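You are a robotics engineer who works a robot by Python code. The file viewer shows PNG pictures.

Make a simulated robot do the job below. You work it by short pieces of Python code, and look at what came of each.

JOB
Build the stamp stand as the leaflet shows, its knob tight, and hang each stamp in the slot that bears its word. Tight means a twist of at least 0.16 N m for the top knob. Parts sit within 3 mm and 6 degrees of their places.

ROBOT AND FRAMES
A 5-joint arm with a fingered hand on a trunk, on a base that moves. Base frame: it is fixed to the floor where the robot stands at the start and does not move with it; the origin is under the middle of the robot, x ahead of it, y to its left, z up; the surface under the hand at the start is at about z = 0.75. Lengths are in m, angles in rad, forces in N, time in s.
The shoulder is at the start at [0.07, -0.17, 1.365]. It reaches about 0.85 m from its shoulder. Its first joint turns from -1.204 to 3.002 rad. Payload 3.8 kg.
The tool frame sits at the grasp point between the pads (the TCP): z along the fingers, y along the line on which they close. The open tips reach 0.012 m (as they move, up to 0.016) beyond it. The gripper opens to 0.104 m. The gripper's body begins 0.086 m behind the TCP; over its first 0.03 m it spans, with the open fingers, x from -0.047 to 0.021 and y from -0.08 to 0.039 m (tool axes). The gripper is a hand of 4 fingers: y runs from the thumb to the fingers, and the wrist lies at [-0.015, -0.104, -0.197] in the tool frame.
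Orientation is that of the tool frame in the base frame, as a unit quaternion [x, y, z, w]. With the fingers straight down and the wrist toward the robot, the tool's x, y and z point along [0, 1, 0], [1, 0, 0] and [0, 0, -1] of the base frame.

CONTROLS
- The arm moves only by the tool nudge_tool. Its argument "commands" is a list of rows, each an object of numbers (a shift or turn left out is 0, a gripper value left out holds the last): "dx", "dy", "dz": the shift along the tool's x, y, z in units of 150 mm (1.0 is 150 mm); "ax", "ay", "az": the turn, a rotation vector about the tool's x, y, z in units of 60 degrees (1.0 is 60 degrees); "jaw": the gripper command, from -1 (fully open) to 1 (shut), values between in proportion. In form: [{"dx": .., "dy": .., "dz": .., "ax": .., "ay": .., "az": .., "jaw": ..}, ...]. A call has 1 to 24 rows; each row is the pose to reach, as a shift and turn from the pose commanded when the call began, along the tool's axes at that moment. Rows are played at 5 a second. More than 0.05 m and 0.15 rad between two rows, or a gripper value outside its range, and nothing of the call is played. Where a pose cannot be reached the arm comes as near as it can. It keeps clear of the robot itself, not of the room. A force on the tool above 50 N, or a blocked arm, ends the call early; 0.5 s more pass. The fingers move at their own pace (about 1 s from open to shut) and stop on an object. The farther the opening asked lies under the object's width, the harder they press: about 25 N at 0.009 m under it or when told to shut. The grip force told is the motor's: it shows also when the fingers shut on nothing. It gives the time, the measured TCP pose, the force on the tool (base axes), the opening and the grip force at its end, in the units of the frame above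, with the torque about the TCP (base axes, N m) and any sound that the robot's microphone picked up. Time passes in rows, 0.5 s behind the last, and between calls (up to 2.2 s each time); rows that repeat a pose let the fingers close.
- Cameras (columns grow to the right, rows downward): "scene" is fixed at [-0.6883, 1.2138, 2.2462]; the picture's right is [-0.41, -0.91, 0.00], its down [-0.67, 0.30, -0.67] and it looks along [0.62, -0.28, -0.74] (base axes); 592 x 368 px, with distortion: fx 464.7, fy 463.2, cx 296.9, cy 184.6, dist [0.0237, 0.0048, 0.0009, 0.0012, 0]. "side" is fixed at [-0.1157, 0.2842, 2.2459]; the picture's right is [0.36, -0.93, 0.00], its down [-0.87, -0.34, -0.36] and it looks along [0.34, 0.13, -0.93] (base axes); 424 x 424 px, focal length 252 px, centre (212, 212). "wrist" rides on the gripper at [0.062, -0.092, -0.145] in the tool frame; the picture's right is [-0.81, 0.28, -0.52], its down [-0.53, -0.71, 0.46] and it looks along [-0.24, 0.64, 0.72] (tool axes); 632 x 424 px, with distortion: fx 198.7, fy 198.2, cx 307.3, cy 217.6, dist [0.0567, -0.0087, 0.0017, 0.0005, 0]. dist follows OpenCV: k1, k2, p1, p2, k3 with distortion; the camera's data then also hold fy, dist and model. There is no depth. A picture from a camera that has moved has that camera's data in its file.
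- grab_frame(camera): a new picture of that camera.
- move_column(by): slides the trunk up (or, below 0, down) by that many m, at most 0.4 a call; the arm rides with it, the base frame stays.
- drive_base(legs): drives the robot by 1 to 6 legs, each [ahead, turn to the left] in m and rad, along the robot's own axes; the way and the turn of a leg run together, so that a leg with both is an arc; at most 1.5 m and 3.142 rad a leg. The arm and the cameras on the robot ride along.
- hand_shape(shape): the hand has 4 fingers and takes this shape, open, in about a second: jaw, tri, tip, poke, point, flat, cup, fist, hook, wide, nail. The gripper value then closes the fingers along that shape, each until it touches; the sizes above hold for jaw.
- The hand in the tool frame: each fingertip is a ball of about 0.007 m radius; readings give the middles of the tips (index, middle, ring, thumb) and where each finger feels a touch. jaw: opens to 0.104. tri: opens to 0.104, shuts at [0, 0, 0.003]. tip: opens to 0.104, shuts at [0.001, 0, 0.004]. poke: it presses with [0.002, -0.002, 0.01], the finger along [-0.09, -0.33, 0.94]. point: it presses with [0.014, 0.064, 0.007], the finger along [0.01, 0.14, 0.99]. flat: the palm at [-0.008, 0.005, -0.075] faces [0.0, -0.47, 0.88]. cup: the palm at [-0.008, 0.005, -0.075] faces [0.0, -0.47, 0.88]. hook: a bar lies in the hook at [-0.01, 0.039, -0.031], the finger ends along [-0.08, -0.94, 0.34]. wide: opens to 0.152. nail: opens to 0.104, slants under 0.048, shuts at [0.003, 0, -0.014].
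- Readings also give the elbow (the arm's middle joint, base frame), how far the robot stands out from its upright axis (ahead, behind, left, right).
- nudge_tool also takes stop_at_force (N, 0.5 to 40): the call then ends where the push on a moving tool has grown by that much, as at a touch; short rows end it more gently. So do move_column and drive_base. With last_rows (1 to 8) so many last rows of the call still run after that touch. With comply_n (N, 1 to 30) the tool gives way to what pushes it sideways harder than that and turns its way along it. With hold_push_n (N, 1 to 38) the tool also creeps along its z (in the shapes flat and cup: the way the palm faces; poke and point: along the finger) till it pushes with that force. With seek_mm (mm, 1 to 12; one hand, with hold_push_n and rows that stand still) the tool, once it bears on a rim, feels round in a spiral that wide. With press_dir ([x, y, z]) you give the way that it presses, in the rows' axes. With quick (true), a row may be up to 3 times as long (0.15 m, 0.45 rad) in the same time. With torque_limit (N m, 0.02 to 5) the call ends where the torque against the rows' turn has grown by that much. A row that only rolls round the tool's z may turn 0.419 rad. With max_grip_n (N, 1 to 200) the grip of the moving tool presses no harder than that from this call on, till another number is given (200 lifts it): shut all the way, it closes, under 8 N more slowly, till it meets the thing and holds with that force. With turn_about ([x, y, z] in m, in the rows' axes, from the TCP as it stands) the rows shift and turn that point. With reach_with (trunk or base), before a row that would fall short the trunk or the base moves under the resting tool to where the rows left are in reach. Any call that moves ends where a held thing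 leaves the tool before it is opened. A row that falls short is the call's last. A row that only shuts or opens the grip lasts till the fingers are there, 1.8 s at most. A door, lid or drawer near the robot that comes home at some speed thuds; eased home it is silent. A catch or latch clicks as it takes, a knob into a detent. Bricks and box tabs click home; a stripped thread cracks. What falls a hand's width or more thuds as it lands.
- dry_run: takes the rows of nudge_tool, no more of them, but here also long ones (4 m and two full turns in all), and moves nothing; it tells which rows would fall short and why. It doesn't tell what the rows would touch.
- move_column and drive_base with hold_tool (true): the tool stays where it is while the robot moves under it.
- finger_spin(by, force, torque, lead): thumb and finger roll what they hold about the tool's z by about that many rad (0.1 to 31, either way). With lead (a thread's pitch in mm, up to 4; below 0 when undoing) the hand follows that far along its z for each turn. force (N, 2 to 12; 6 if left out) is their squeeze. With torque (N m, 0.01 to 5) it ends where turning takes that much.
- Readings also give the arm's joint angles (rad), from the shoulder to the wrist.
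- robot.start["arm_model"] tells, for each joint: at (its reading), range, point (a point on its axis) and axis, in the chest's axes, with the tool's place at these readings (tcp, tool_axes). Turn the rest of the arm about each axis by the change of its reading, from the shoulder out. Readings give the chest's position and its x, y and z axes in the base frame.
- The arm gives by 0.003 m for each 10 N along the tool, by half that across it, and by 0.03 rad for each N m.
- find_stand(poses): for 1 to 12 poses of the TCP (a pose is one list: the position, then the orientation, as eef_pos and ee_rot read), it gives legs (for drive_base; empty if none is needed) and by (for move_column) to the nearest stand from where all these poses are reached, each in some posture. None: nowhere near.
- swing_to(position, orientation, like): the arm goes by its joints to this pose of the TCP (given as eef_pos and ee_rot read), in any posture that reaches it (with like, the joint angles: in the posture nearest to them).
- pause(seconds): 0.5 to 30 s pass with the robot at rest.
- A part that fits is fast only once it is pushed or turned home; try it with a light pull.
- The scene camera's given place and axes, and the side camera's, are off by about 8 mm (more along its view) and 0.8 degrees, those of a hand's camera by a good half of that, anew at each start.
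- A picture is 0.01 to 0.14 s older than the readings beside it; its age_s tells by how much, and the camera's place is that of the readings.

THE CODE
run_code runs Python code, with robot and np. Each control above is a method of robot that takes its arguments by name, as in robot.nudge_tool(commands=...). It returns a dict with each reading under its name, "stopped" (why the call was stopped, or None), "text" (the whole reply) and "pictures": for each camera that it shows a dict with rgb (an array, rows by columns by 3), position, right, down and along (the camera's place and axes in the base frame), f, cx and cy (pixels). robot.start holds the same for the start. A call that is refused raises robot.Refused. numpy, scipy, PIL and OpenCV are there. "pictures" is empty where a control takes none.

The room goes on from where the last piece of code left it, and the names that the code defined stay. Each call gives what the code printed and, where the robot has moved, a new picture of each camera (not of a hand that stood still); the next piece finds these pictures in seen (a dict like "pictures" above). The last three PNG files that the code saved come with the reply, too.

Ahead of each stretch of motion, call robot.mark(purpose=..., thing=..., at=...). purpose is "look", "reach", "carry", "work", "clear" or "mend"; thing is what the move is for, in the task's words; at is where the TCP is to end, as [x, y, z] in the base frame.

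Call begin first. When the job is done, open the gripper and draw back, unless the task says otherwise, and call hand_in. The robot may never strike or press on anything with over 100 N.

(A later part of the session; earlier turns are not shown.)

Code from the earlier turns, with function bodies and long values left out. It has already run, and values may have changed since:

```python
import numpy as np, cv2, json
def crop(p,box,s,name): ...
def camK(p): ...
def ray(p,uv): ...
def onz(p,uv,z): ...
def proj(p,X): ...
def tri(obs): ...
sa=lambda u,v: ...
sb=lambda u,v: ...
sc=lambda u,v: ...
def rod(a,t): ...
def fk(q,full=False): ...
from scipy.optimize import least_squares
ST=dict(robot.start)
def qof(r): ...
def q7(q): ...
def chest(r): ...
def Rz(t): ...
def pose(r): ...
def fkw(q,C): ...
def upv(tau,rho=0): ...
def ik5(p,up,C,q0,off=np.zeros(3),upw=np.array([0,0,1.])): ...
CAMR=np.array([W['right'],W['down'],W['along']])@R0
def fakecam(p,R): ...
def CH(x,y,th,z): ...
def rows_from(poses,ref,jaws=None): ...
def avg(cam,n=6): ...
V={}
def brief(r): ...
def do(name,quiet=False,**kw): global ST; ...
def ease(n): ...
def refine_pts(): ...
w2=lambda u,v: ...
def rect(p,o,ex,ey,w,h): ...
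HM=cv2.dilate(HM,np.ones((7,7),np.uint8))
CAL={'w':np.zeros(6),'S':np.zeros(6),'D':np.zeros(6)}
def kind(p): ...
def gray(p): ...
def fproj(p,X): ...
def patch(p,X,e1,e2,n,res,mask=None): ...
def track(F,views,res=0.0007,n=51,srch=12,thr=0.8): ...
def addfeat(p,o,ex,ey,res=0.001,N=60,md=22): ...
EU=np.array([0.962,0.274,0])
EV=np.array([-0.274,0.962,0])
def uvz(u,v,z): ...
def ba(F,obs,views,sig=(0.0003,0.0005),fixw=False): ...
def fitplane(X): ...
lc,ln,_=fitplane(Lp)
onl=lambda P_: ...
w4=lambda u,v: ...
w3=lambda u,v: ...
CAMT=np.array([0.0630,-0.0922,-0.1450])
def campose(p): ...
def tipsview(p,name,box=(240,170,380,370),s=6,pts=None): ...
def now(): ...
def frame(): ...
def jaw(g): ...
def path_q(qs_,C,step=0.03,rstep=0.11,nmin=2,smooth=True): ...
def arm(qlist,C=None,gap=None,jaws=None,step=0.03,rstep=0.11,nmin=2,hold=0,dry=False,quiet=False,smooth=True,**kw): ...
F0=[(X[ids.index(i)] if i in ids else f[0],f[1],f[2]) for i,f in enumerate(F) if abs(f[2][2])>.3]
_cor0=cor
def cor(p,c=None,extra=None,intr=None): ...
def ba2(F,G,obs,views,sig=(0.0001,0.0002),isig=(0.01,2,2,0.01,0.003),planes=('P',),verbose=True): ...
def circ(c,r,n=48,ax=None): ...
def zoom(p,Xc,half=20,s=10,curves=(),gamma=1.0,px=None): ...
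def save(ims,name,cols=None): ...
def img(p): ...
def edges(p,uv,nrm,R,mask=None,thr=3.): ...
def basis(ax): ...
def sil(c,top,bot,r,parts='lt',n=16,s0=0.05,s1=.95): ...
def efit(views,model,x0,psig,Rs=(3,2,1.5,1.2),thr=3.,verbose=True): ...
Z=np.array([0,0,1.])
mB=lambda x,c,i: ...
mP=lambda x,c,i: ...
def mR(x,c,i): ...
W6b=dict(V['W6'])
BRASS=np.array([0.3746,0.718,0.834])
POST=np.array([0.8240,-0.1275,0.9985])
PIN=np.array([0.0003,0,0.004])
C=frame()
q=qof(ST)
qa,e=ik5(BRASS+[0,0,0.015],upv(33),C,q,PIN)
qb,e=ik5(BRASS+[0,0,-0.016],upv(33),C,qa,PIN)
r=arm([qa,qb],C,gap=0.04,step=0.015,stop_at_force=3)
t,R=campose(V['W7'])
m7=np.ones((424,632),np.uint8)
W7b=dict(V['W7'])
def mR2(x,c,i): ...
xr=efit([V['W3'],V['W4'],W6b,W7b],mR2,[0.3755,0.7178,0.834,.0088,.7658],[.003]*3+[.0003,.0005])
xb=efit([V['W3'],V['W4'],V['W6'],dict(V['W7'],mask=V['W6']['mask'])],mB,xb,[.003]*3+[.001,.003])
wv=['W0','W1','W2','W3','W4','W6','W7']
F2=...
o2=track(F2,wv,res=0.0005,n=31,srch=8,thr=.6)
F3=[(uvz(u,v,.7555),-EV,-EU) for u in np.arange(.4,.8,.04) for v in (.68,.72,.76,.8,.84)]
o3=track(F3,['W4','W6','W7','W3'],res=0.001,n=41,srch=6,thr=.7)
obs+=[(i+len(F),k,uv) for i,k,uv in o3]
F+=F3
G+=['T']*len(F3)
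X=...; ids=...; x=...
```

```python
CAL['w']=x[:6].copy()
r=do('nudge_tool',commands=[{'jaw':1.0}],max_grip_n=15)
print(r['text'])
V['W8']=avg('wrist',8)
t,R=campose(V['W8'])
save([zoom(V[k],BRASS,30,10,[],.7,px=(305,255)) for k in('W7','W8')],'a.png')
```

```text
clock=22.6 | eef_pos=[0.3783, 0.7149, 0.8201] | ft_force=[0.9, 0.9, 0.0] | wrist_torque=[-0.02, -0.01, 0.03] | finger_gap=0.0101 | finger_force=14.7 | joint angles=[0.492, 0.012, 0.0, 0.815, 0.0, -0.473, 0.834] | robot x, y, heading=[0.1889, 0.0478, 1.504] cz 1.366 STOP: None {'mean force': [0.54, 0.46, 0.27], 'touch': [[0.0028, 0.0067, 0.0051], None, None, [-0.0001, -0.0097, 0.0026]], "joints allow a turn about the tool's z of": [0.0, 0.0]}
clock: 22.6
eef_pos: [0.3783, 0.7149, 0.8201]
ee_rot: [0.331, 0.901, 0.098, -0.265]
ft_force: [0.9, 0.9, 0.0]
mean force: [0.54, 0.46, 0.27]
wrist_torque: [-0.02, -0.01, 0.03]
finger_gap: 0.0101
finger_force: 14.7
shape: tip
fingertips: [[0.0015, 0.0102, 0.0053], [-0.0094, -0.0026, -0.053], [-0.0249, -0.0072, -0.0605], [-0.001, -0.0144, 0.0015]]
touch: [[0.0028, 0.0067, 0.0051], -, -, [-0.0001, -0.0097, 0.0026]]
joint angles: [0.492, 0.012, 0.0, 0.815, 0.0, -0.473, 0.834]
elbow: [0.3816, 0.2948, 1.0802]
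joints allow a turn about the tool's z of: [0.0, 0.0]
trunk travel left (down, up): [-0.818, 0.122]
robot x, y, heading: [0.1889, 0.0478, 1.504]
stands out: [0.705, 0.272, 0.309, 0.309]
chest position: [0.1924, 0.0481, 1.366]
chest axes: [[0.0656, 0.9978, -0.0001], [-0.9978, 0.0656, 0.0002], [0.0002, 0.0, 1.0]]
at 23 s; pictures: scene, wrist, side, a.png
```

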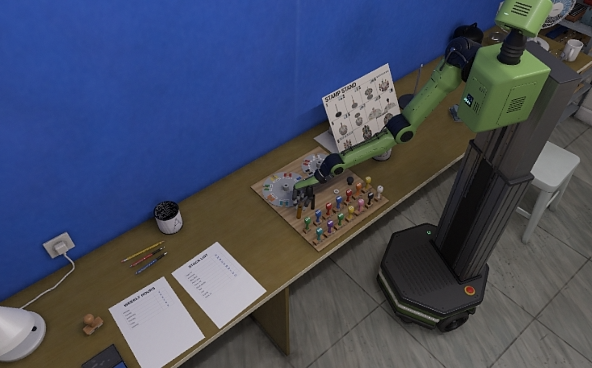

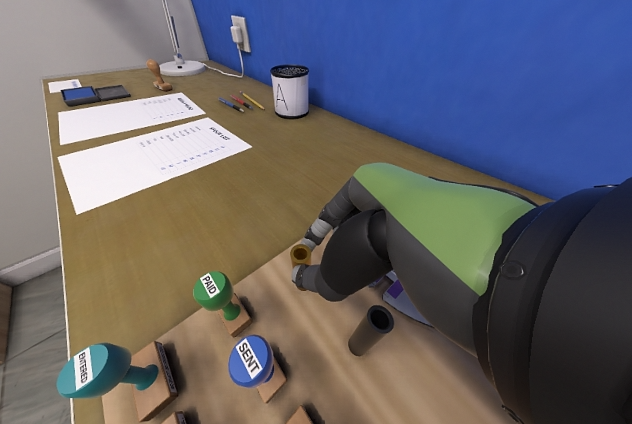

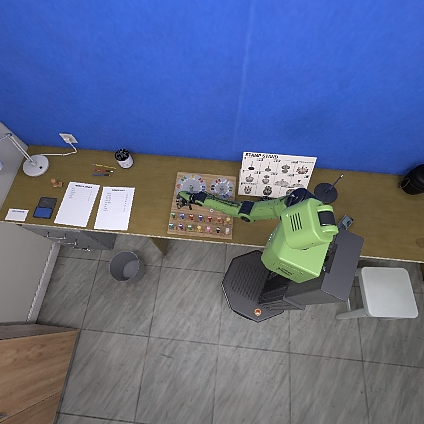

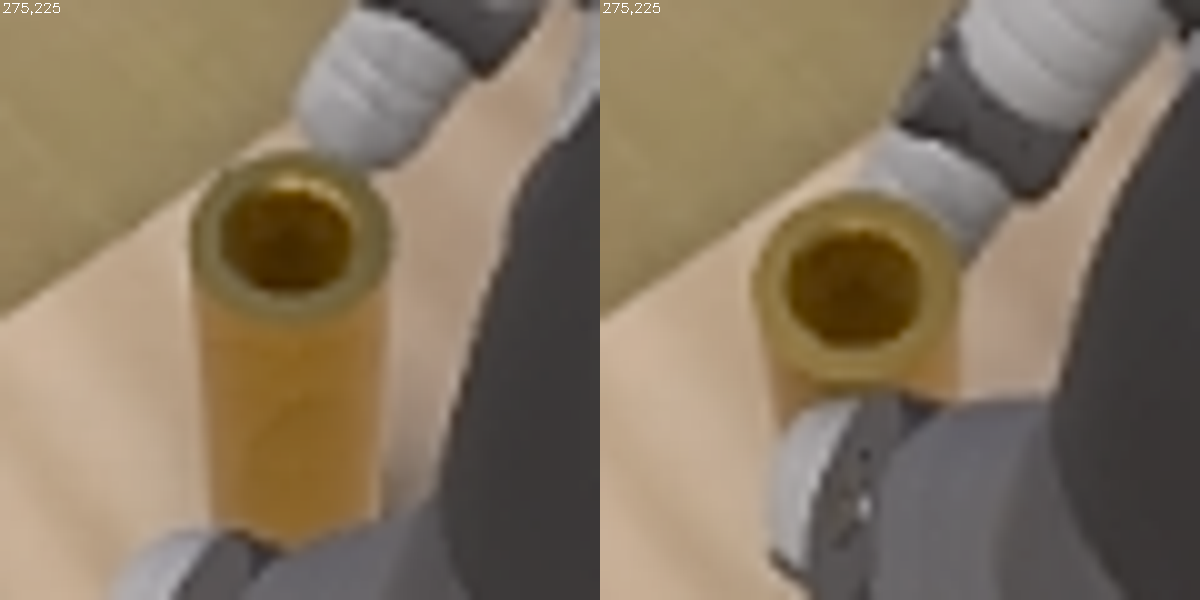

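```python
def toolcam(p):
    "the picture with its camera given in the tool frame"
    d=dict(p);d.update(position=CAMT.copy(),right=CAMR[0],down=CAMR[1],along=CAMR[2]);return d
def axv(a,b,u0):
    e1,e2=basis(u0);v=u0+a*e1+b*e2;return v/np.linalg.norm(v)
NOM=np.zeros((424,632),np.uint8)
u0=R.T@Z
def ringfit(p,c0,u0,r,ri=.0056,ps=.004,L=.012,mask=NOM):
    tp=dict(toolcam(p),mask=mask)
    def m(x,c,i):
        a=axv(x[3],x[4],u0);return sil(c,x[:3],x[:3]-a*L,x[5],'T',n=24)+sil(c,x[:3],x[:3]-a*L,x[5],'l',n=8)
    x=efit([tp],m,np.r_[c0,0,0,r],[ps]*3+[.3,.3,.0001],Rs=(2.5,2,1.5,1.2,1.2))
    a=axv(x[3],x[4],u0);print(' top',x[:3],'axis',a,'tilt deg',np.degrees(x[3:5]))
    return x[:3],a,zoom(tp,x[:3],20,12,m(x,cor(tp),0),.7)
tc=cor(toolcam(V['W8']))
def atrange(c,uv,d): o,v=ray(c,uv);return o+v*d
ims=[]
for k,uv in(('W7',(303.9,248.3)),('W8',(300.2,253.3))):
    top,a,im=ringfit(V[k],atrange(tc,uv,.170),u0,.0087);ims.append(im)
V['S8']=avg('scene',10)
for k in('S0','S8'): ims.append(zoom(V[k],BRASS,20,12,[],.6,px=(299,208)))
save(ims,'a.png',2)
```

```text
fit [ 0.0118 -0.0022 -0.0117  0.0157 -0.0029  0.0087] sd [0.0006 0.001  0.0016 0.0135 0.0201 0.0001] [(63, 0.11)]
 top [ 0.0118 -0.0022 -0.0117] axis [ 0.5289 -0.0037 -0.8487] tilt deg [ 0.8989 -0.1689]
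fit [ 0.0127 -0.007  -0.0103  0.0252 -0.1114  0.0087] sd [0.0006 0.001  0.0016 0.0166 0.0231 0.0001] [(61, 0.09)]
 top [ 0.0127 -0.007  -0.0103] axis [ 0.5175 -0.1114 -0.8484] tilt deg [ 1.443  -6.3824]
at 23 s; pictures: a.png
```

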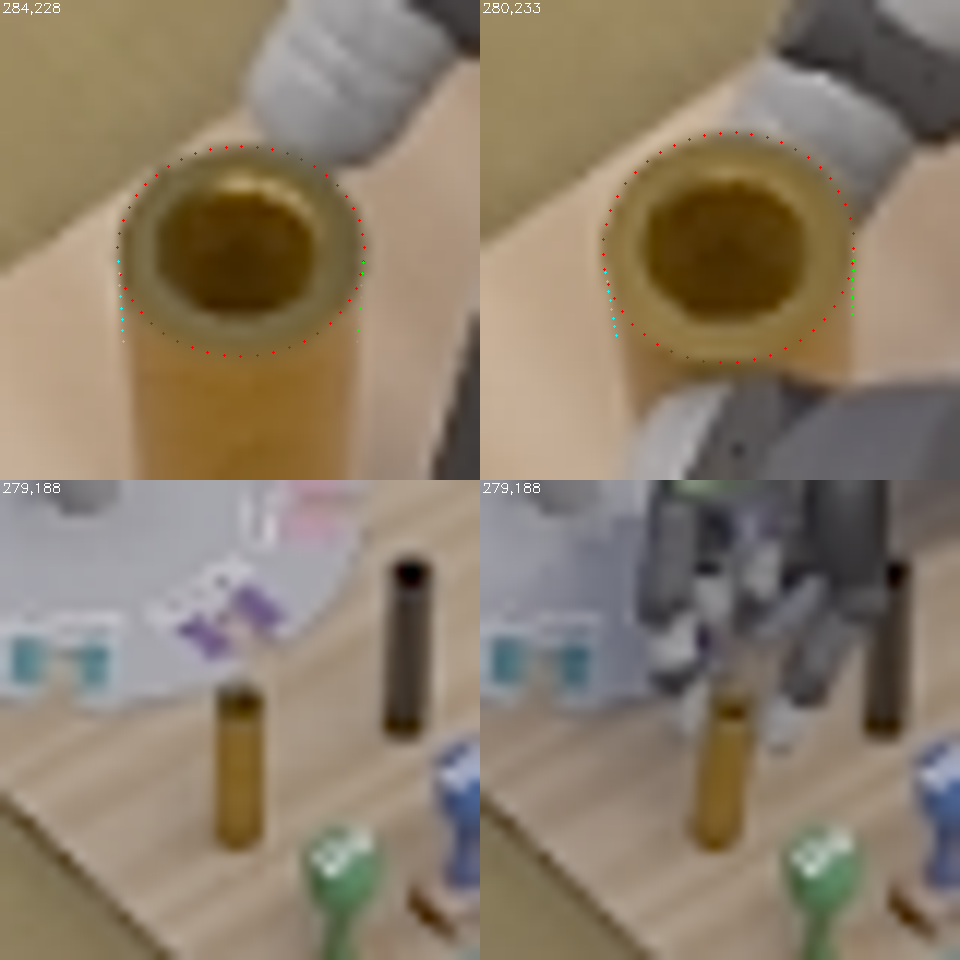

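```python
robot.mark(purpose='carry',thing='brass sleeve',at=[0.824,-0.1275,1.07])
r=do('move_column',by=0.12)
V['W9']=avg('wrist',8)
top9,a9,im=ringfit(V['W9'],atrange(tc,(300.2,253.3),.170),u0,.0087)
print(r['fingertips'],campose(V['W9'])[0],t)
V['S9']=avg('scene',10)
save([im,zoom(V['S9'],BRASS,20,12,[],.6,px=(299,190))],'a.png')
```

```text
clock=24.6 | eef_pos=[0.3795, 0.7154, 0.9392] | ft_force=[0.3, 0.1, -1.5] | wrist_torque=[0.0, -0.01, 0.0] | finger_gap=0.0093 | finger_force=14.9 | joint angles=[0.494, 0.012, 0.0, 0.812, 0.0, -0.471, 0.834] | robot x, y, heading=[0.1889, 0.0478, 1.504] cz 1.485 STOP: None {'touch': [[0.0028, 0.0067, 0.0054], None, None, [0.0011, -0.009, 0.0021]]}
fit [ 0.0101 -0.0043 -0.004  -0.0724  0.1131  0.0087] sd [0.001  0.0015 0.0025 0.016  0.0203 0.0001] [(59, 0.26)]
 top [ 0.0101 -0.0043 -0.004 ] axis [ 0.5977  0.1113 -0.794 ] tilt deg [-4.1507  6.4784]
[[0.0028, 0.0105, 0.0052], [-0.0094, -0.0019, -0.0599], [-0.0248, -0.004, -0.0662], [0.0015, -0.0141, 0.0018]] [0.3789 0.7164 0.9409] [0.3773 0.7155 0.8211]
at 25 s; pictures: scene, wrist, side, a.png
```

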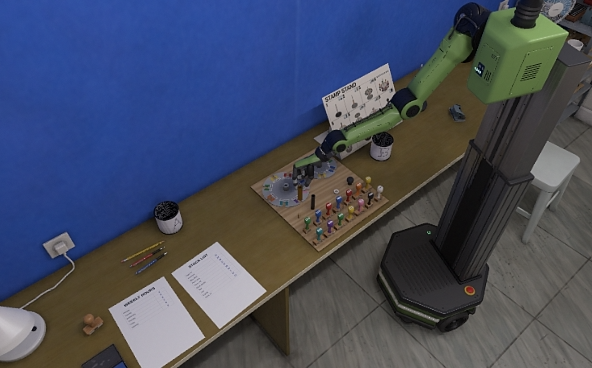

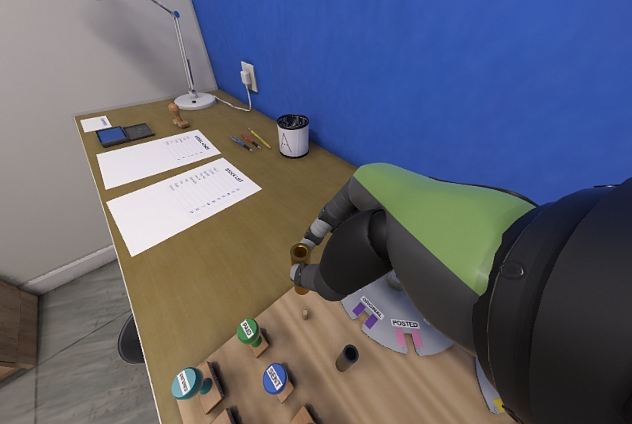

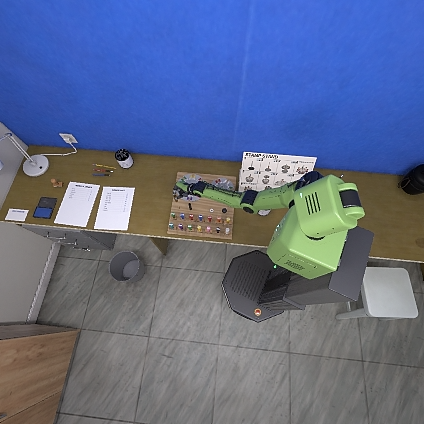

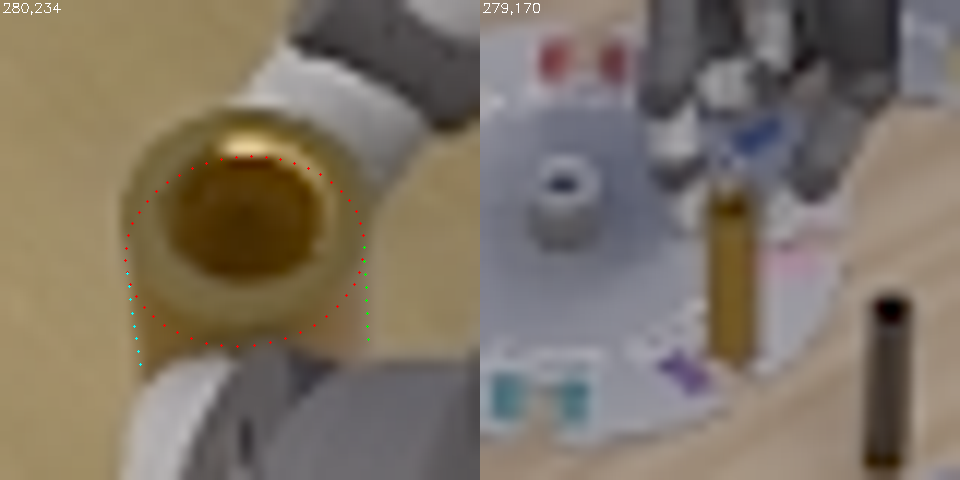

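```python
m9=np.zeros((424,632),np.uint8);cv2.fillPoly(m9,[np.array([(288,266),(296,263),(320,262),(330,300),(313,292),(303,288),(296,286),(288,280)])],1)
def tubefit(p,top0,u0,r,L,mask,show=True,pin=None,rs=.0002,Ls=.001):
    tp=dict(toolcam(p),mask=mask)
    def m(x,c,i):
        a=axv(x[3],x[4],u0);return sil(c,x[:3],x[:3]-a*x[6],x[5],'T',n=24)+sil(c,x[:3],x[:3]-a*x[6],x[5],'lb',n=24,s0=.02,s1=.98)
    x=efit([tp],m,np.r_[top0,0,0,r,L],[.004]*3+[.3,.3,rs,Ls],Rs=(2,1.5,1.2,1.2))
    a=axv(x[3],x[4],u0);print(' top',x[:3],'axis',a,'tilt deg',np.degrees(x[3:5]),'bottom',x[:3]-a*x[6],'at pinch',x[:3]-a*((x[:3]-[0.002,0,0.0037])@a))
    return x[:3],a,x[6],zoom(tp,x[:3],32,14,m(x,cor(tp),0),.7,px=(302,268))
top9,a9,L9,im=tubefit(V['W9'],atrange(tc,(300.0,251.8),.171),axv(0,.04,u0),.0088,.069,m9)
save([im],'a.png')
```

```text
fit [ 0.0136 -0.0061 -0.011  -0.0061 -0.0356  0.0088  0.0695] sd [0.0009 0.0015 0.0023 0.0041 0.0084 0.0002 0.0013] [(82, 0.09)]
 top [ 0.0136 -0.0061 -0.011 ] axis [ 0.5472  0.0036 -0.837 ] tilt deg [-0.352  -2.0415] bottom [-0.0244 -0.0063  0.0471] at pinch [ 0.0034 -0.0062  0.0046]
at 25 s; pictures: a.png
```

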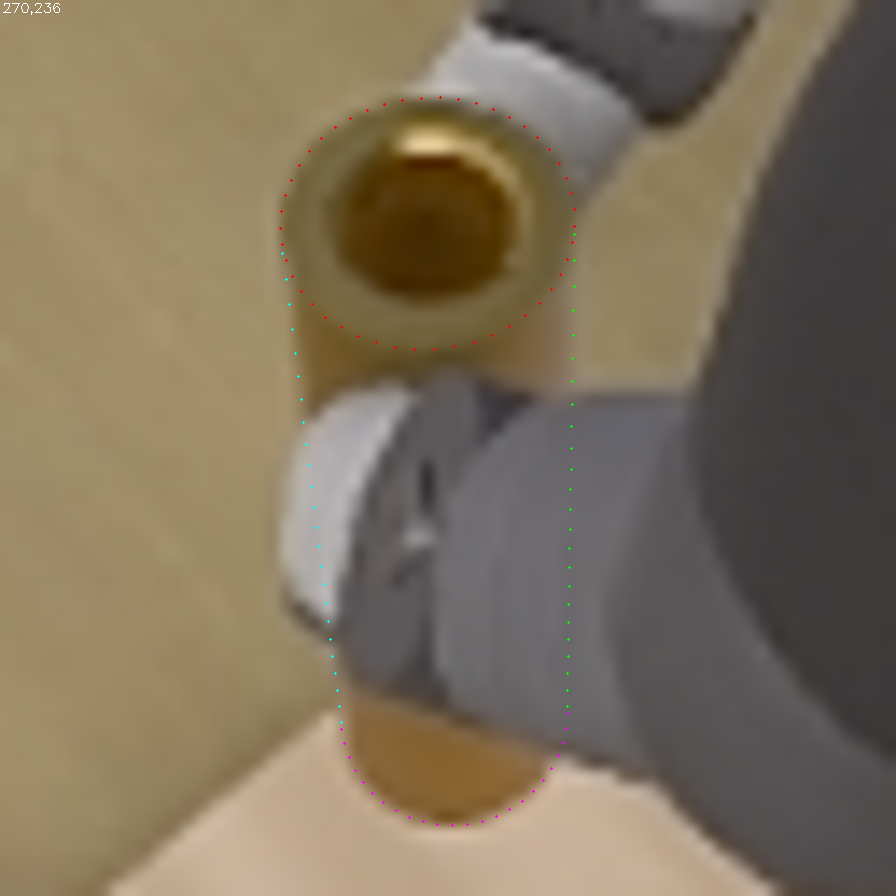

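```python
def heading_for(P_,B=None,lat=-0.16):
    B=np.array(ST['chest position'][:2]) if B is None else B
    d=np.array(P_[:2])-B;r=np.linalg.norm(d);return np.arctan2(d[1],d[0])-np.arcsin(lat/r),np.sqrt(r*r-lat*lat)
def head(): 
    a=np.array(ST['chest axes'][0]);return np.arctan2(a[1],a[0])
UP=a9.copy()
C=frame();q=qof(ST)
th,xx=heading_for(POST,lat=-0.165);print(th,xx)
qc,e=ik5(C[0]*[1,1,0]+C[1]@[xx-0.07,-0.165,1.085],UP,C,q,PIN);print(qc,e)
r=arm([qc],C,step=0.035)
V['W10']=avg('wrist',6)
r=do('drive_base',legs=[[0.0,float(th-head())]])
V['W11']=avg('wrist',8)
print(r['fingertips'])
top9,a9,L9,im=tubefit(V['W11'],top9,a9,.0088,.069,m9)
save([im],'a.png')
```

```text
-0.017328478700538497 0.6362545795512988
[ 0.1108  0.077   1.8923 -1.1645  0.927 ] 5.919401797871455e-13
clock=26.3 | eef_pos=[0.396, 0.6003, 1.0874] | ft_force=[-0.4, 0.1, -1.4] | wrist_torque=[0.01, 0.01, 0.02] | finger_gap=0.0093 | finger_force=14.9 | joint angles=[0.108, 0.079, 0.0, 1.897, 0.0, -1.164, 0.923] | robot x, y, heading=[0.1889, 0.0478, 1.504] cz 1.4849 STOP: None {'touch': [[0.0019, 0.007, 0.0044], None, None, [0.0017, -0.0102, 0.002]], "joints allow a turn about the tool's z of": [0.0, 0.0]}
  tcp [0.3969 0.6001 1.0883] err mm [ 1.1447 -1.6989  0.0832] rot [ 0.0018 -0.0047  0.003 ]
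clock=30.3 | eef_pos=[0.7538, -0.1243, 1.0867] | ft_force=[-0.1, 0.0, -0.4] | wrist_torque=[0.01, 0.02, -0.01] | finger_gap=0.0093 | finger_force=14.9 | joint angles=[0.11, 0.079, 0.0, 1.895, 0.0, -1.168, 0.929] | robot x, y, heading=[0.1942, 0.0451, -0.008] cz 1.4845 STOP: None {'touch': [[0.0052, 0.0075, 0.005], None, None, [0.0027, -0.0093, 0.0029]]}
[[0.0056, 0.0105, 0.0045], [-0.0094, -0.0019, -0.0599], [-0.0248, -0.004, -0.0662], [0.0032, -0.0147, 0.0025]]
fit [ 0.0154 -0.0062 -0.011   0.0321  0.0181  0.0088  0.0691] sd [0.0008 0.0013 0.002  0.0032 0.0072 0.0001 0.001 ] [(88, 0.09)]
 top [ 0.0154 -0.0062 -0.011 ] axis [ 0.52    0.0217 -0.8539] tilt deg [1.8374 1.0371] bottom [-0.0205 -0.0077  0.048 ] at pinch [ 0.0054 -0.0066  0.0056]
at 30 s; pictures: scene, wrist, side, a.png
```

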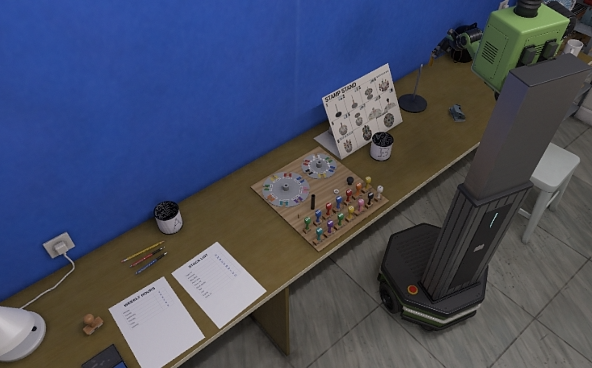

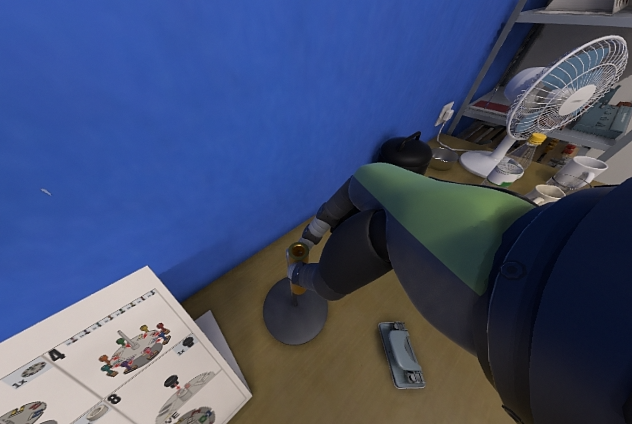

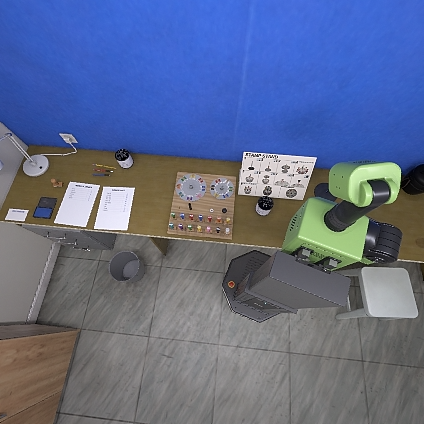

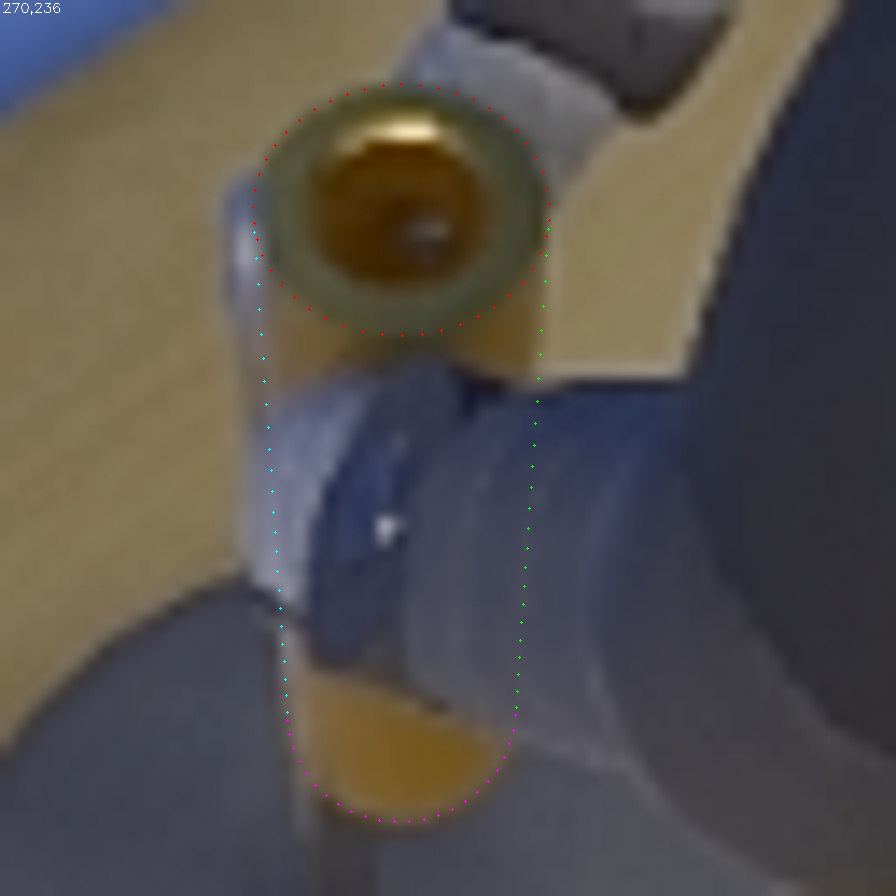

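```python
MC=np.zeros((424,632),np.uint8);cv2.fillPoly(MC,[np.array([(286,242),(300,238),(320,203),(352,175),(357,164),(385,161),(430,180),(500,190),(540,204),(600,186),(632,180),(632,424),(500,424),(478,355),(425,322),(392,272),(345,297),(330,302),(310,294),(298,297),(290,292),(285,275)])],1);MC=cv2.dilate(MC,np.ones((3,3),np.uint8))
for k in('W8','W9','W10','W11'): V[k]['mask']=MC
wv=['W0','W1','W2','W3','W4','W6','W7','W9','W10','W11']
Xd={i:X[j] for j,i in enumerate(ids)}
F=[(Xd.get(i,f[0]),f[1],f[2]) for i,f in enumerate(F)]
keep=[i for i in range(len(F)) if G[i] in('L','Wh','P','St')]
F=[F[i] for i in keep];G=[G[i] for i in keep]
obs=track(F,wv,n=33,srch=8,thr=.8)
import collections;print(collections.Counter(o[1] for o in obs))
def ba3(F,G,obs,views,sig=(0.0006,0.001),planes=('P','St','Wh'),extra=None,verbose=True):
    ids=sorted({o[0] for o in obs});ix={i:j for j,i in enumerate(ids)};nv=len(views);n0=6
    by={k:(np.array([ix[o[0]] for o in obs if o[1]==k],int),np.array([o[2] for o in obs if o[1]==k])) for k in views}
    x0=np.r_[CAL['w'],np.zeros(6*nv),np.concatenate([F[i][0] for i in ids])]
    for j,k in enumerate(views):
        if kind(V[k])!='w': x0[n0+6*j:n0+6+6*j]=CAL[kind(V[k])]
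    X0=x0[n0+6*nv:].copy();Gi=np.array([G[i] for i in ids])
    def cam(x,j,k):
        e=x[n0+6*j:n0+6+6*j]
        return (cor(V[k],x[:6]+e),e/np.repeat(sig,3)) if kind(V[k])=='w' else (cor(V[k],e),e/np.repeat([.012,.014],3))
    def f(x):
        X=x[n0+6*nv:].reshape(-1,3);r=[]
        for j,k in enumerate(views):
            c,pr=cam(x,j,k);r.append(pr)
            if len(by[k][0]): 
                e=((fproj(c,X[by[k][0]])-by[k][1])/0.15).ravel();r.append(np.sign(e)*np.sqrt(2*np.log1p(e*e/2)))
        for g in planes:
            z=X[Gi==g,2]
            if len(z): r.append((z-z.mean())/(0.0004 if g!='Wh' else .001))
        Lq=X[Gi=='L']
        if len(Lq)>5:
            A=np.c_[Lq@EV,Lq@np.cross(ln,EV),np.ones(len(Lq))];d=Lq@ln;r.append((d-A@np.linalg.lstsq(A,d,rcond=None)[0])/0.0003)
        r.append(x[:6]/np.array([.003,.003,.005,.008,.008,.008])); r.append((x[n0+6*nv:]-X0)/0.03)
        if extra: r.append(extra(x[:6]))
        return np.concatenate(r)
    s=least_squares(f,x0,x_scale=1e-3,max_nfev=15)
    x=s.x;X=x[n0+6*nv:].reshape(-1,3);sd=np.sqrt(np.diag(np.linalg.inv(s.jac.T@s.jac)))
    print('cost',round(s.cost,1),'w',x[:6],'+-',sd[:6],{g:round(float(X[Gi==g,2].mean()),4) for g in planes if (Gi==g).any()})
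    if verbose:
      for j,k in enumerate(views):
        c,_=cam(x,j,k)
        if len(by[k][0]): print(k,len(by[k][0]),'med px',np.median(np.linalg.norm(fproj(c,X[by[k][0]])-by[k][1],axis=1)).round(2),x[n0+6*j:n0+6+6*j])
    return x,ids,X
def incam(Pt,cal):
    c=cor(toolcam(V['W9']),cal);return np.array([c['right'],c['down'],c['along']])@(Pt-c['position'])
def fromcam(Pc,cal):
    c=cor(toolcam(V['W9']),cal);return c['position']+np.array([c['right'],c['down'],c['along']]).T@Pc
refs=[(incam(np.array([0.0034,-0.0059,0.0046]),CAL['w']),np.array([0.002,-0.0012,0.0037])),(incam(np.array([0.0054,-0.0063,0.0056]),CAL['w']),np.array([0.004,-0.0009,0.004]))]
eperp=np.array([.84,0,.54])
def extra(cal):
    d=np.mean([fromcam(a,cal)-b for a,b in refs],0);return np.array([d@eperp/.0006,d[1]/.001])
x,ids,X=ba3(F,G,obs,wv,verbose=False);print(extra(x[:6]))
x,ids,X=ba3(F,G,obs,wv,extra=extra);print(extra(x[:6]))
```

```text
Counter({'W1': 58, 'W3': 55, 'W2': 54, 'W10': 41, 'W9': 37, 'W0': 32, 'W7': 26, 'W4': 25, 'W11': 23, 'W6': 18})
cost 85.9 w [ 0.0001 -0.0028  0.0006 -0.0036  0.0072 -0.0019] +- [0.0006 0.0009 0.0012 0.001  0.0009 0.0008] {'P': 0.7552, 'St': 0.8386, 'Wh': 0.7675}
[ 2.2791 -3.5388]
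cost 91.3 w [ 0.001  -0.0031  0.0018 -0.0036  0.0078 -0.0013] +- [0.0004 0.0008 0.0011 0.001  0.0008 0.0007] {'P': 0.7541, 'St': 0.8376, 'Wh': 0.7662}
W0 32 med px 0.02 [ 0.0001  0.0004  0.0002 -0.0004  0.0002 -0.0005]
W1 58 med px 0.03 [-0.0006  0.0001  0.0003 -0.0002 -0.0001  0.0002]
W2 54 med px 0.03 [ 0.     -0.0005  0.0002  0.0004  0.0004  0.0002]
W3 55 med px 0.03 [-0.      0.     -0.0007 -0.0005 -0.0008  0.0002]
W4 25 med px 0.09 [-0.0004  0.0001 -0.0006  0.0004  0.0013  0.0009]
W6 18 med px 0.08 [ 0.0008 -0.0003  0.0002  0.     -0.0011 -0.0014]
W7 26 med px 0.1 [-0.0005 -0.0002  0.0003 -0.0003  0.001  -0.0002]
W9 37 med px 0.07 [ 0.0002  0.0007 -0.0002  0.0004 -0.001   0.0009]
W10 41 med px 0.05 [-0.0003 -0.0002  0.0003 -0.      0.0001 -0.0002]
W11 23 med px 0.03 [-0.0001  0.0001 -0.0004 -0.0002 -0.0003  0.    ]
[ 1.1565 -2.2807]
at 30 s; pictures: none, as the robot has not moved
```

```python
CAL['w']=x[:6].copy()
for j,k in enumerate(wv): V[k]['ext']=x[6+6*j:12+6*j].copy()
MAP=[(X[j],F[i][1],F[i][2],G[i]) for j,i in enumerate(ids)]
def cor(p,c=None,extra=None,intr=None):
    if p.get('cor'): return p
    if c is None and extra is None: extra=p.get('ext')
    return _cor0(p,c,extra)
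def toolcam(p):
    d=dict(p);d.update(position=CAMT.copy(),right=CAMR[0],down=CAMR[1],along=CAMR[2],ext=None);return d
def toolpose(p):
    "tool pose that goes with the (corrected) camera pose of picture p"
    c=cor(p);tc=cor(toolcam(p));R=np.array([c['right'],c['down'],c['along']]).T@np.array([tc['right'],tc['down'],tc['along']])
    return c['position']-R@tc['position'],R
def mStand(x,c,i):
    out=sil(c,np.r_[x[:2],x[2]],np.r_[x[:2],x[2]-x[4]],x[3],'tb',n=40)
    if i<3: out+=sil(c,np.r_[x[:2],.975],np.r_[x[:2],.77],x[5],'l',n=40,s0=.02)
    return out
vs=[V[k] for k in('W0','W1','W2','W11')]
xs=efit(vs,mStand,[.824,-.1275,.763,.072,.008,.005],[.003,.003,.003,.005,.003,.0003],Rs=(5,3,2,1.5))
save([zoom(V[k],xs[:3],45,6,mStand(xs,cor(V[k]),0),.7) for k in('W0','W1','W11')],'a.png')
tp=[(cor(V['W0']),(230+218/12-.5,38+92/12-.5)),(cor(V['W1']),(177+(545-384)/12-.5,101+108/12-.5)),(cor(V['W2']),(490+(1040-768)/12-.5,101+52/12-.5))]
def z_on_axis(c,uv,xy):
    o,v=ray(c,uv);s=((np.array(xy)-o[:2])@v[:2])/(v[:2]@v[:2]);return (o+v*s)[2]
print([z_on_axis(c,uv,xs[:2]) for c,uv in tp])
tp=[(cor(V['W0']),(230+198/12-.5,38+205/12-.5)),(cor(V['W1']),(177+(595-384)/12-.5,101+208/12-.5)),(cor(V['W2']),(490+(955-768)/12-.5,101+210/12-.5))]
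print([z_on_axis(c,uv,xs[:2]) for c,uv in tp])
```

```text
fit [ 0.8285 -0.1294  0.7623  0.0748  0.0074  0.0049] sd [0.0001 0.     0.0002 0.0001 0.0004 0.    ] [(160, 0.11), (159, 0.09), (34, 0.09), (62, 0.24)]
[np.float64(0.9952850919235506), np.float64(0.9942994184289484), np.float64(0.9944429540484611)]
[np.float64(0.9805041500971514), np.float64(0.979834491455258), np.float64(0.9804377808821718)]
at 30 s; pictures: a.png
```

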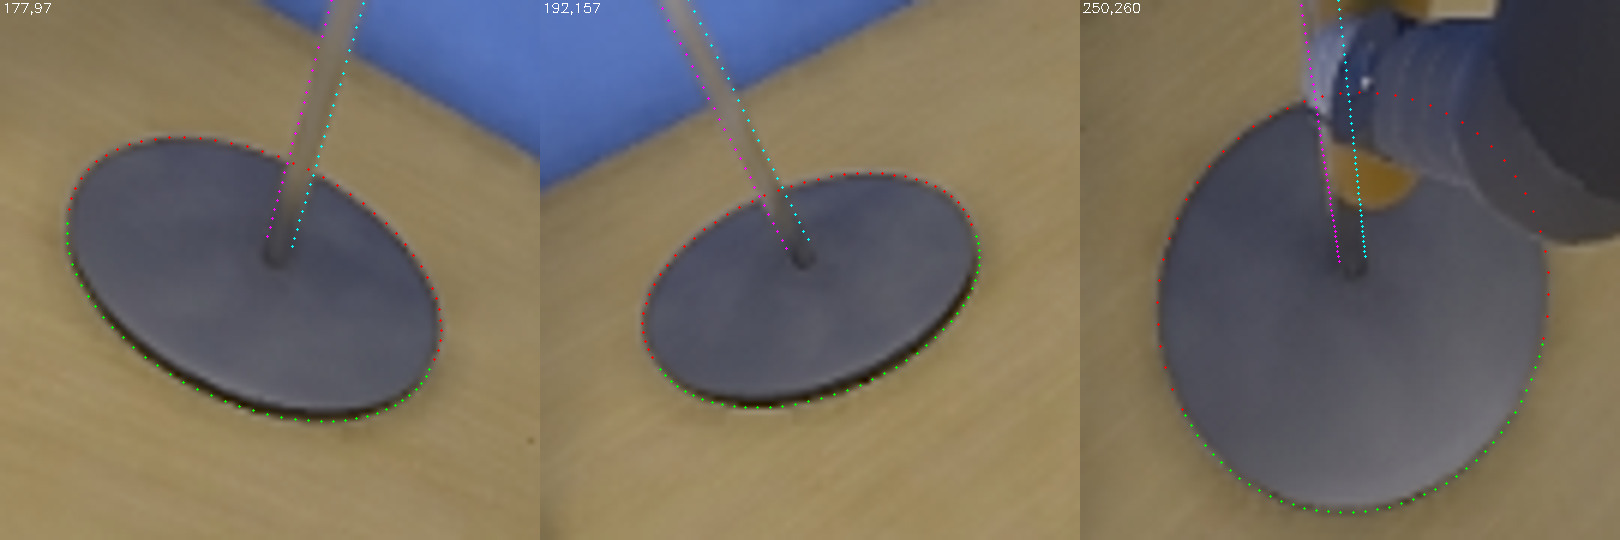

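```python
POST=np.array([xs[0],xs[1],0.9947]);DISC=xs.copy()
def matchmap(p,res=0.0007,n=33,srch=8,thr=.8):
    c=cor(p);c['g']=gray(p);out=[]
    refs_={k:dict(cor(V[k]),g=gray(V[k])) for k in MAPV}
    for Xm,e1,e2,g in MAP:
        a,s=patch(c,Xm,e1,e2,n+2*srch,res)
        if a is None or s>0.006: continue
        best=None
        for k,rc in refs_.items():
            b,sb_=patch(rc,Xm,e1,e2,n+2*srch,res)
            if b is not None and (best is None or sb_<best[1]): best=(b,sb_)
        if best is None: continue
        T,A=best[0],a
        if s>best[1]: T=cv2.GaussianBlur(T,(0,0),.5*np.sqrt(s*s-best[1]**2)/res+1e-3)
        else: A=cv2.GaussianBlur(A,(0,0),.5*np.sqrt(best[1]**2-s*s)/res+1e-3)
        cc=cv2.matchTemplate(A,T[srch:-srch,srch:-srch],cv2.TM_CCOEFF_NORMED);y,x_=np.unravel_index(cc.argmax(),cc.shape)
        if cc.max()<thr or min(x_,y)==0 or max(x_,y)==2*srch: continue
        gx=(cc[y,x_+1]-cc[y,x_-1])/2;gy=(cc[y+1,x_]-cc[y-1,x_])/2;hxy=(cc[y+1,x_+1]+cc[y-1,x_-1]-cc[y+1,x_-1]-cc[y-1,x_+1])/4
        H=np.array([[cc[y,x_+1]+cc[y,x_-1]-2*cc[y,x_],hxy],[hxy,cc[y+1,x_]+cc[y-1,x_]-2*cc[y,x_]]]);ev=np.linalg.eigvalsh(-H)
        if ev[0]<0.15*ev[1]: continue
        dd=-np.linalg.solve(H,[gx,gy]);out.append((Xm,fproj(c,Xm+(x_+dd[0]-srch)*res*e1+(y+dd[1]-srch)*res*e2)[0]))
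    return out
MAPV=['W0','W1','W2','W3','W7','W9','W10','W11']
def localize(p,curves=None,usemap=True,sig=(.0007,.001)):
    p['ext']=np.zeros(6);m=matchmap(p) if usemap else [];Xs=np.array([a for a,b in m]).reshape(-1,3);U=np.array([b for a,b in m]).reshape(-1,2);e=np.zeros(6)
    for R_ in ((2.5,1.5) if curves else (1,)):
        if curves:
            c=cor(p);cus=curves(c);uvs=[fproj(c,cu) for cu in cus];tn=np.vstack([np.gradient(u,axis=0) for u in uvs]);uv=np.vstack(uvs);nr=np.c_[tn[:,1],-tn[:,0]];nr/=np.linalg.norm(nr,axis=1)[:,None]+1e-9
            eg,ok=edges(p,uv,nr,R_,p.get('mask',HM));CP=np.vstack(cus)[ok];eg=eg[ok];nr=nr[ok]
        def parts(e):
            c=cor(p,extra=e);return ((fproj(c,Xs)-U).ravel() if len(Xs) else np.zeros(0)),(((fproj(c,CP)-eg)*nr).sum(1) if curves else np.zeros(0))
        def f(e):
            a,b=parts(e);r=np.r_[a/.25,b/.4];return np.r_[np.sign(r)*np.sqrt(2*np.log1p(r*r/2)),e/np.repeat(sig,3)]
        e=least_squares(f,e,x_scale=1e-3).x;p['ext']=e
    a,b=parts(e);print('loc',e,len(Xs),np.median(np.abs(a)).round(2) if len(a) else '',len(b),np.median(np.abs(b)).round(2) if len(b) else '')
disc_curves=lambda c:sil(c,DISC[:3],DISC[:3]-Z*DISC[4],DISC[3],'tb',n=40)
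def frame_p(p):
    t,R=toolpose(p);pf,Rf=fk(qof(ST));Rc=R@Rf.T;Rc=Rz(np.arctan2(Rc[1,0],Rc[0,0]));return (t-Rc@pf,Rc)
def go(p,targets,up,off,**kw):
    "from the pose of picture p take the tool point off through the targets, with the tool direction up upright"
    C=frame_p(p);q=qof(ST);t,R=toolpose(p);R_m=fkw(q,C)[1];upw=R_m@R.T@Z;ql=[]
    offw=(R-R_m)@off
    for T in targets:
        q,e=ik5(np.array(T)-offw,up,C,q,off,upw);ql.append(q)
        if e>1e-4: print('IK miss',e,q);return None
    return arm(ql,C,**kw)
top9,a9,L9,im=tubefit(V['W11'],top9,a9,.00895,.070,m9,rs=.00003,Ls=.0003)
bot=top9-a9*L9
t,R=toolpose(V['W11']);print('bottom now',t+R@bot)
r=go(V['W11'],[POST+Z*0.008],a9,bot,step=0.02)
V['W12']=avg('wrist',8);V['W12']['mask']=MC;localize(V['W12'],disc_curves)
top9,a9,L9,im=tubefit(V['W12'],top9,a9,.00895,.070,m9,rs=.00003,Ls=.0003);bot=top9-a9*L9
t,R=toolpose(V['W12']);print('bottom-post',(t+R@bot-POST)*1000,'axis',R@a9,r['fingertips'])
c=cor(V['W12'])
save([im,zoom(V['W12'],POST,32,14,sil(c,POST-Z*.0145,POST-Z*.22,.005,'lT',n=30),.7,px=(302,300))],'a.png')
```

```text
fit [ 0.0158 -0.0085 -0.016   0.0052 -0.0482  0.0089  0.07  ] sd [0.0004 0.0007 0.0011 0.0028 0.0055 0.     0.0003] [(81, 0.28)]
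 top [ 0.0158 -0.0085 -0.016 ] axis [ 0.5155 -0.0264 -0.8565] tilt deg [ 0.2981 -2.7595] bottom [-0.0203 -0.0067  0.0439] at pinch [ 0.0033 -0.0079  0.0047]
bottom now [ 0.7542 -0.1152  1.04  ]
clock=31.8 | eef_pos=[0.8322, -0.1371, 1.0497] | ft_force=[-0.2, -0.4, -1.4] | wrist_torque=[-0.02, 0.07, -0.01] | finger_gap=0.0092 | finger_force=15.6 | joint angles=[0.33, 0.08, 0.0, 1.482, 0.0, -1.019, 0.918] | robot x, y, heading=[0.1942, 0.0451, -0.007] cz 1.4845 STOP: None {'touch': [[0.0052, 0.007, 0.0053], None, None, [0.0038, -0.01, 0.0031]], "joints allow a turn about the tool's z of": [0.0, 0.0]}
  tcp [ 0.8306 -0.1384  1.0508] err mm [-0.2834  0.2736  0.1568] rot [-0.0006 -0.      0.0011]
loc [-0.0002  0.0002  0.0009 -0.0005  0.0001  0.0005] 1 0.07 74 0.13
fit [ 0.0128 -0.0012 -0.0064 -0.0185  0.0779  0.0089  0.07  ] sd [0.0003 0.0005 0.0008 0.0027 0.0038 0.     0.0003] [(88, 0.14)]
 top [ 0.0128 -0.0012 -0.0064] axis [ 0.5307  0.0513 -0.846 ] tilt deg [-1.0572  4.4645] bottom [-0.0244 -0.0048  0.0529] at pinch [ 0.0052 -0.0019  0.0056]
bottom-post [ 2.0314  0.1515 -2.5913] axis [ 0.0704 -0.0394  0.9967] [[0.0056, 0.0105, 0.0045], [-0.0094, -0.0019, -0.0599], [-0.0248, -0.004, -0.0662], [0.0056, -0.015, 0.0034]]
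at 32 s; pictures: scene, wrist, side, a.png
```

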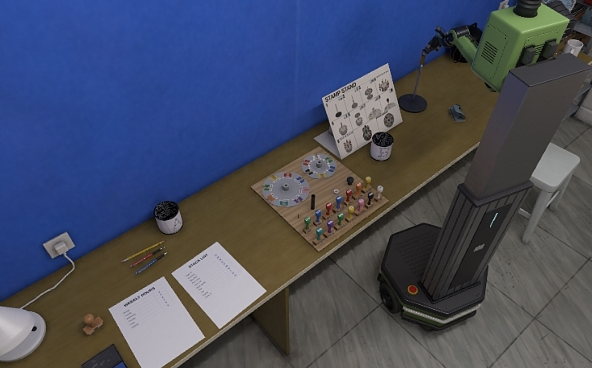

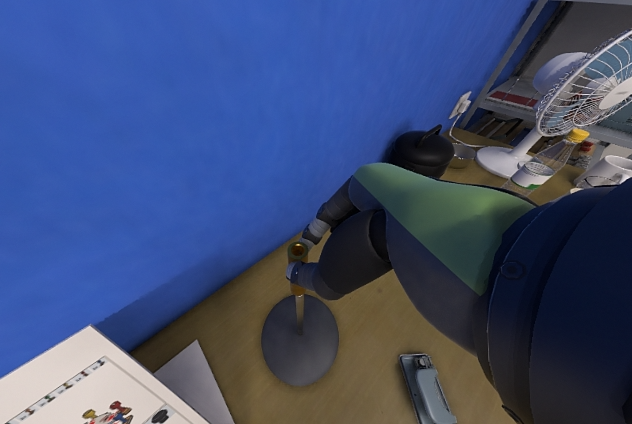

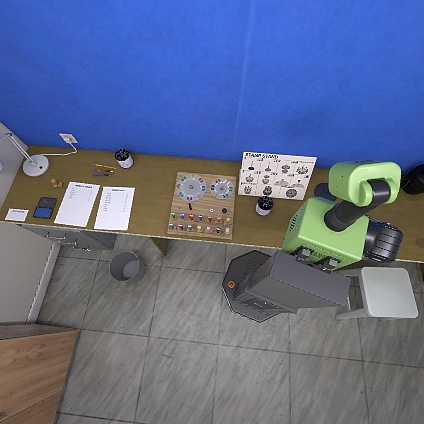

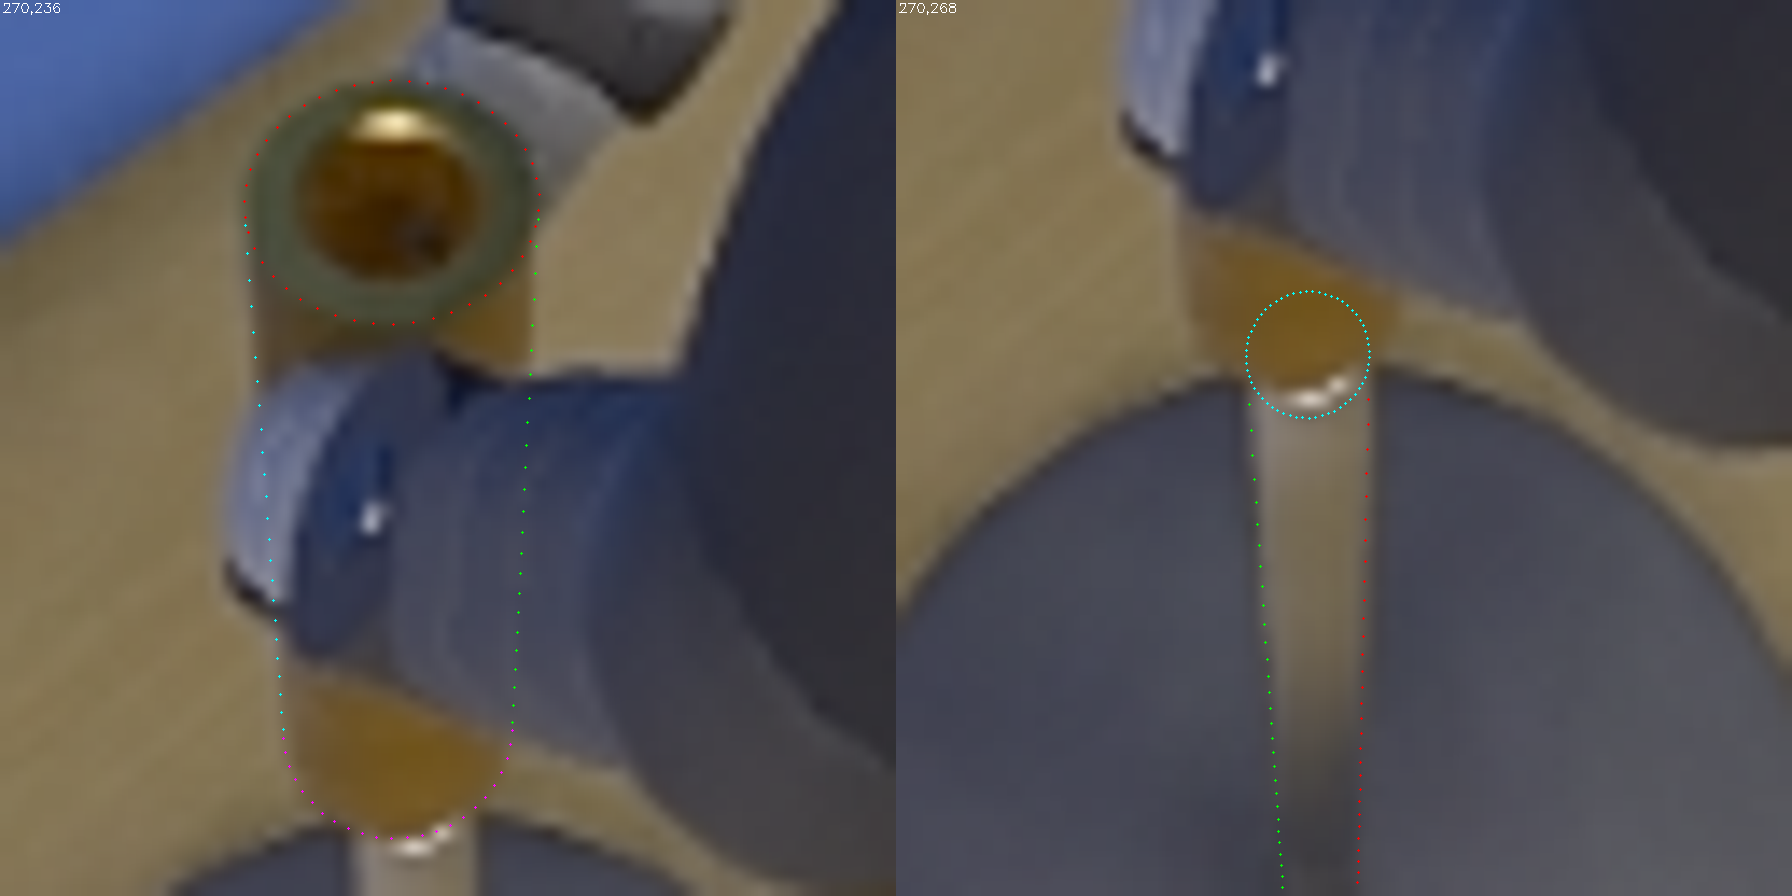

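```python
def touchmid(st):
    T=[t_ for t_ in st.get('touch',[]) if t_ is not None];return np.mean(T,0)
def tubefit(p,top0,u0,r,L,mask,rs=.0001,Ls=.0005):
    tp=dict(toolcam(p),mask=mask);tm=touchmid(p['st']);u0=np.array(u0)
    e1,e2=basis(u0);h0=(top0-tm)@u0
    # params: offset of the axis from the touch middle (2), height of the top, tilt (2), r, L
    def geo(x):
        a=axv(x[3],x[4],u0);return tm+x[0]*e1+x[1]*e2+a*x[2],a
    def m(x,c,i):
        top,a=geo(x);return sil(c,top,top-a*x[6],x[5],'T',n=24)+sil(c,top,top-a*x[6],x[5],'lb',n=24,s0=.02,s1=.98)
    d=top0-tm
    x=efit([tp],m,np.r_[d@e1,np.clip(d@e2,-.001,.001),h0,0,0,r,L],[.001,.0006,.002,.2,.2,rs,Ls],Rs=(2,1.5,1.2,1.2))
    top,a=geo(x);print(' top',top,'axis',a,'bottom',top-a*x[6])
    return top,a,x[6],zoom(tp,top,32,10,m(x,cor(tp),0),.7,px=(302,268))
top9,a9,L9,im=tubefit(V['W12'],top9,a9,.0089,.070,m9);bot=top9-a9*L9
t,R=toolpose(V['W12']);print('bottom-post',(t+R@bot-POST)*1000,'axis',R@a9)
robot.mark(purpose='carry',thing='brass sleeve',at=[0.83,-0.132,0.82])
r=go(V['W12'],[POST+Z*0.0,POST-Z*0.010],a9,bot,step=0.006,rstep=.03,stop_at_force=3)
V['W13']=avg('wrist',6);V['W13']['mask']=MC;localize(V['W13'],disc_curves,usemap=False)
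top9,a9,L9,im=tubefit(V['W13'],top9,a9,.0089,.070,m9);bot=top9-a9*L9
t,R=toolpose(V['W13']);print('bottom-post',(t+R@bot-POST)*1000,'axis',R@a9,r['fingertips'])
c=cor(V['W13'])
save([im,zoom(V['W13'],POST,32,10,sil(c,POST-Z*.0145,POST-Z*.22,.005,'lT',n=30),.7,px=(302,300))],'a.png')
```

```text
fit [-0.0013 -0.0005  0.0136  0.0004 -0.0011  0.0089  0.0701] sd [0.0002 0.0005 0.0008 0.0028 0.0045 0.0001 0.0005] [(88, 0.14)]
 top [ 0.0129 -0.0014 -0.0066] axis [ 0.5304  0.0502 -0.8463] bottom [-0.0243 -0.0049  0.0528]
bottom-post [ 1.964   0.188  -2.4456] axis [ 0.0694 -0.039   0.9968]
clock=33.2 | eef_pos=[0.8251, -0.1356, 1.0424] | ft_force=[-0.5, 0.1, -0.6] | wrist_torque=[0.01, -0.01, 0.0] | finger_gap=0.0092 | finger_force=15.0 | joint angles=[0.276, 0.08, 0.0, 1.501, 0.0, -0.911, 0.876] | robot x, y, heading=[0.1942, 0.0451, -0.007] cz 1.4845 STOP: None {'touch': [[0.0048, 0.0072, 0.0046], None, None, [0.004, -0.0107, 0.0031]], "joints allow a turn about the tool's z of": [0.0, 0.0]}
  tcp [ 0.8258 -0.1367  1.0441] err mm [ 0.4422 -0.2996  1.5659] rot [ 0.0018  0.0014 -0.0047]
loc [ 0.      0.0006  0.     -0.0005  0.     -0.0001] 0  79 0.2
fit [-0.0016 -0.0004  0.0135  0.0049  0.0005  0.0089  0.0701] sd [0.0002 0.0005 0.0008 0.0025 0.0042 0.0001 0.0005] [(89, 0.1)]
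 top [ 0.0129 -0.0015 -0.0068] axis [ 0.5262  0.0508 -0.8489] bottom [-0.024  -0.005   0.0527]
bottom-post [ 0.0296  0.3818 -8.6582] axis [-0.0028 -0.0082  1.    ] [[0.0056, 0.0105, 0.0045], [-0.0094, -0.0019, -0.0599], [-0.0248, -0.004, -0.0662], [0.0056, -0.015, 0.0034]]
at 33 s; pictures: scene, wrist, side, a.png
```

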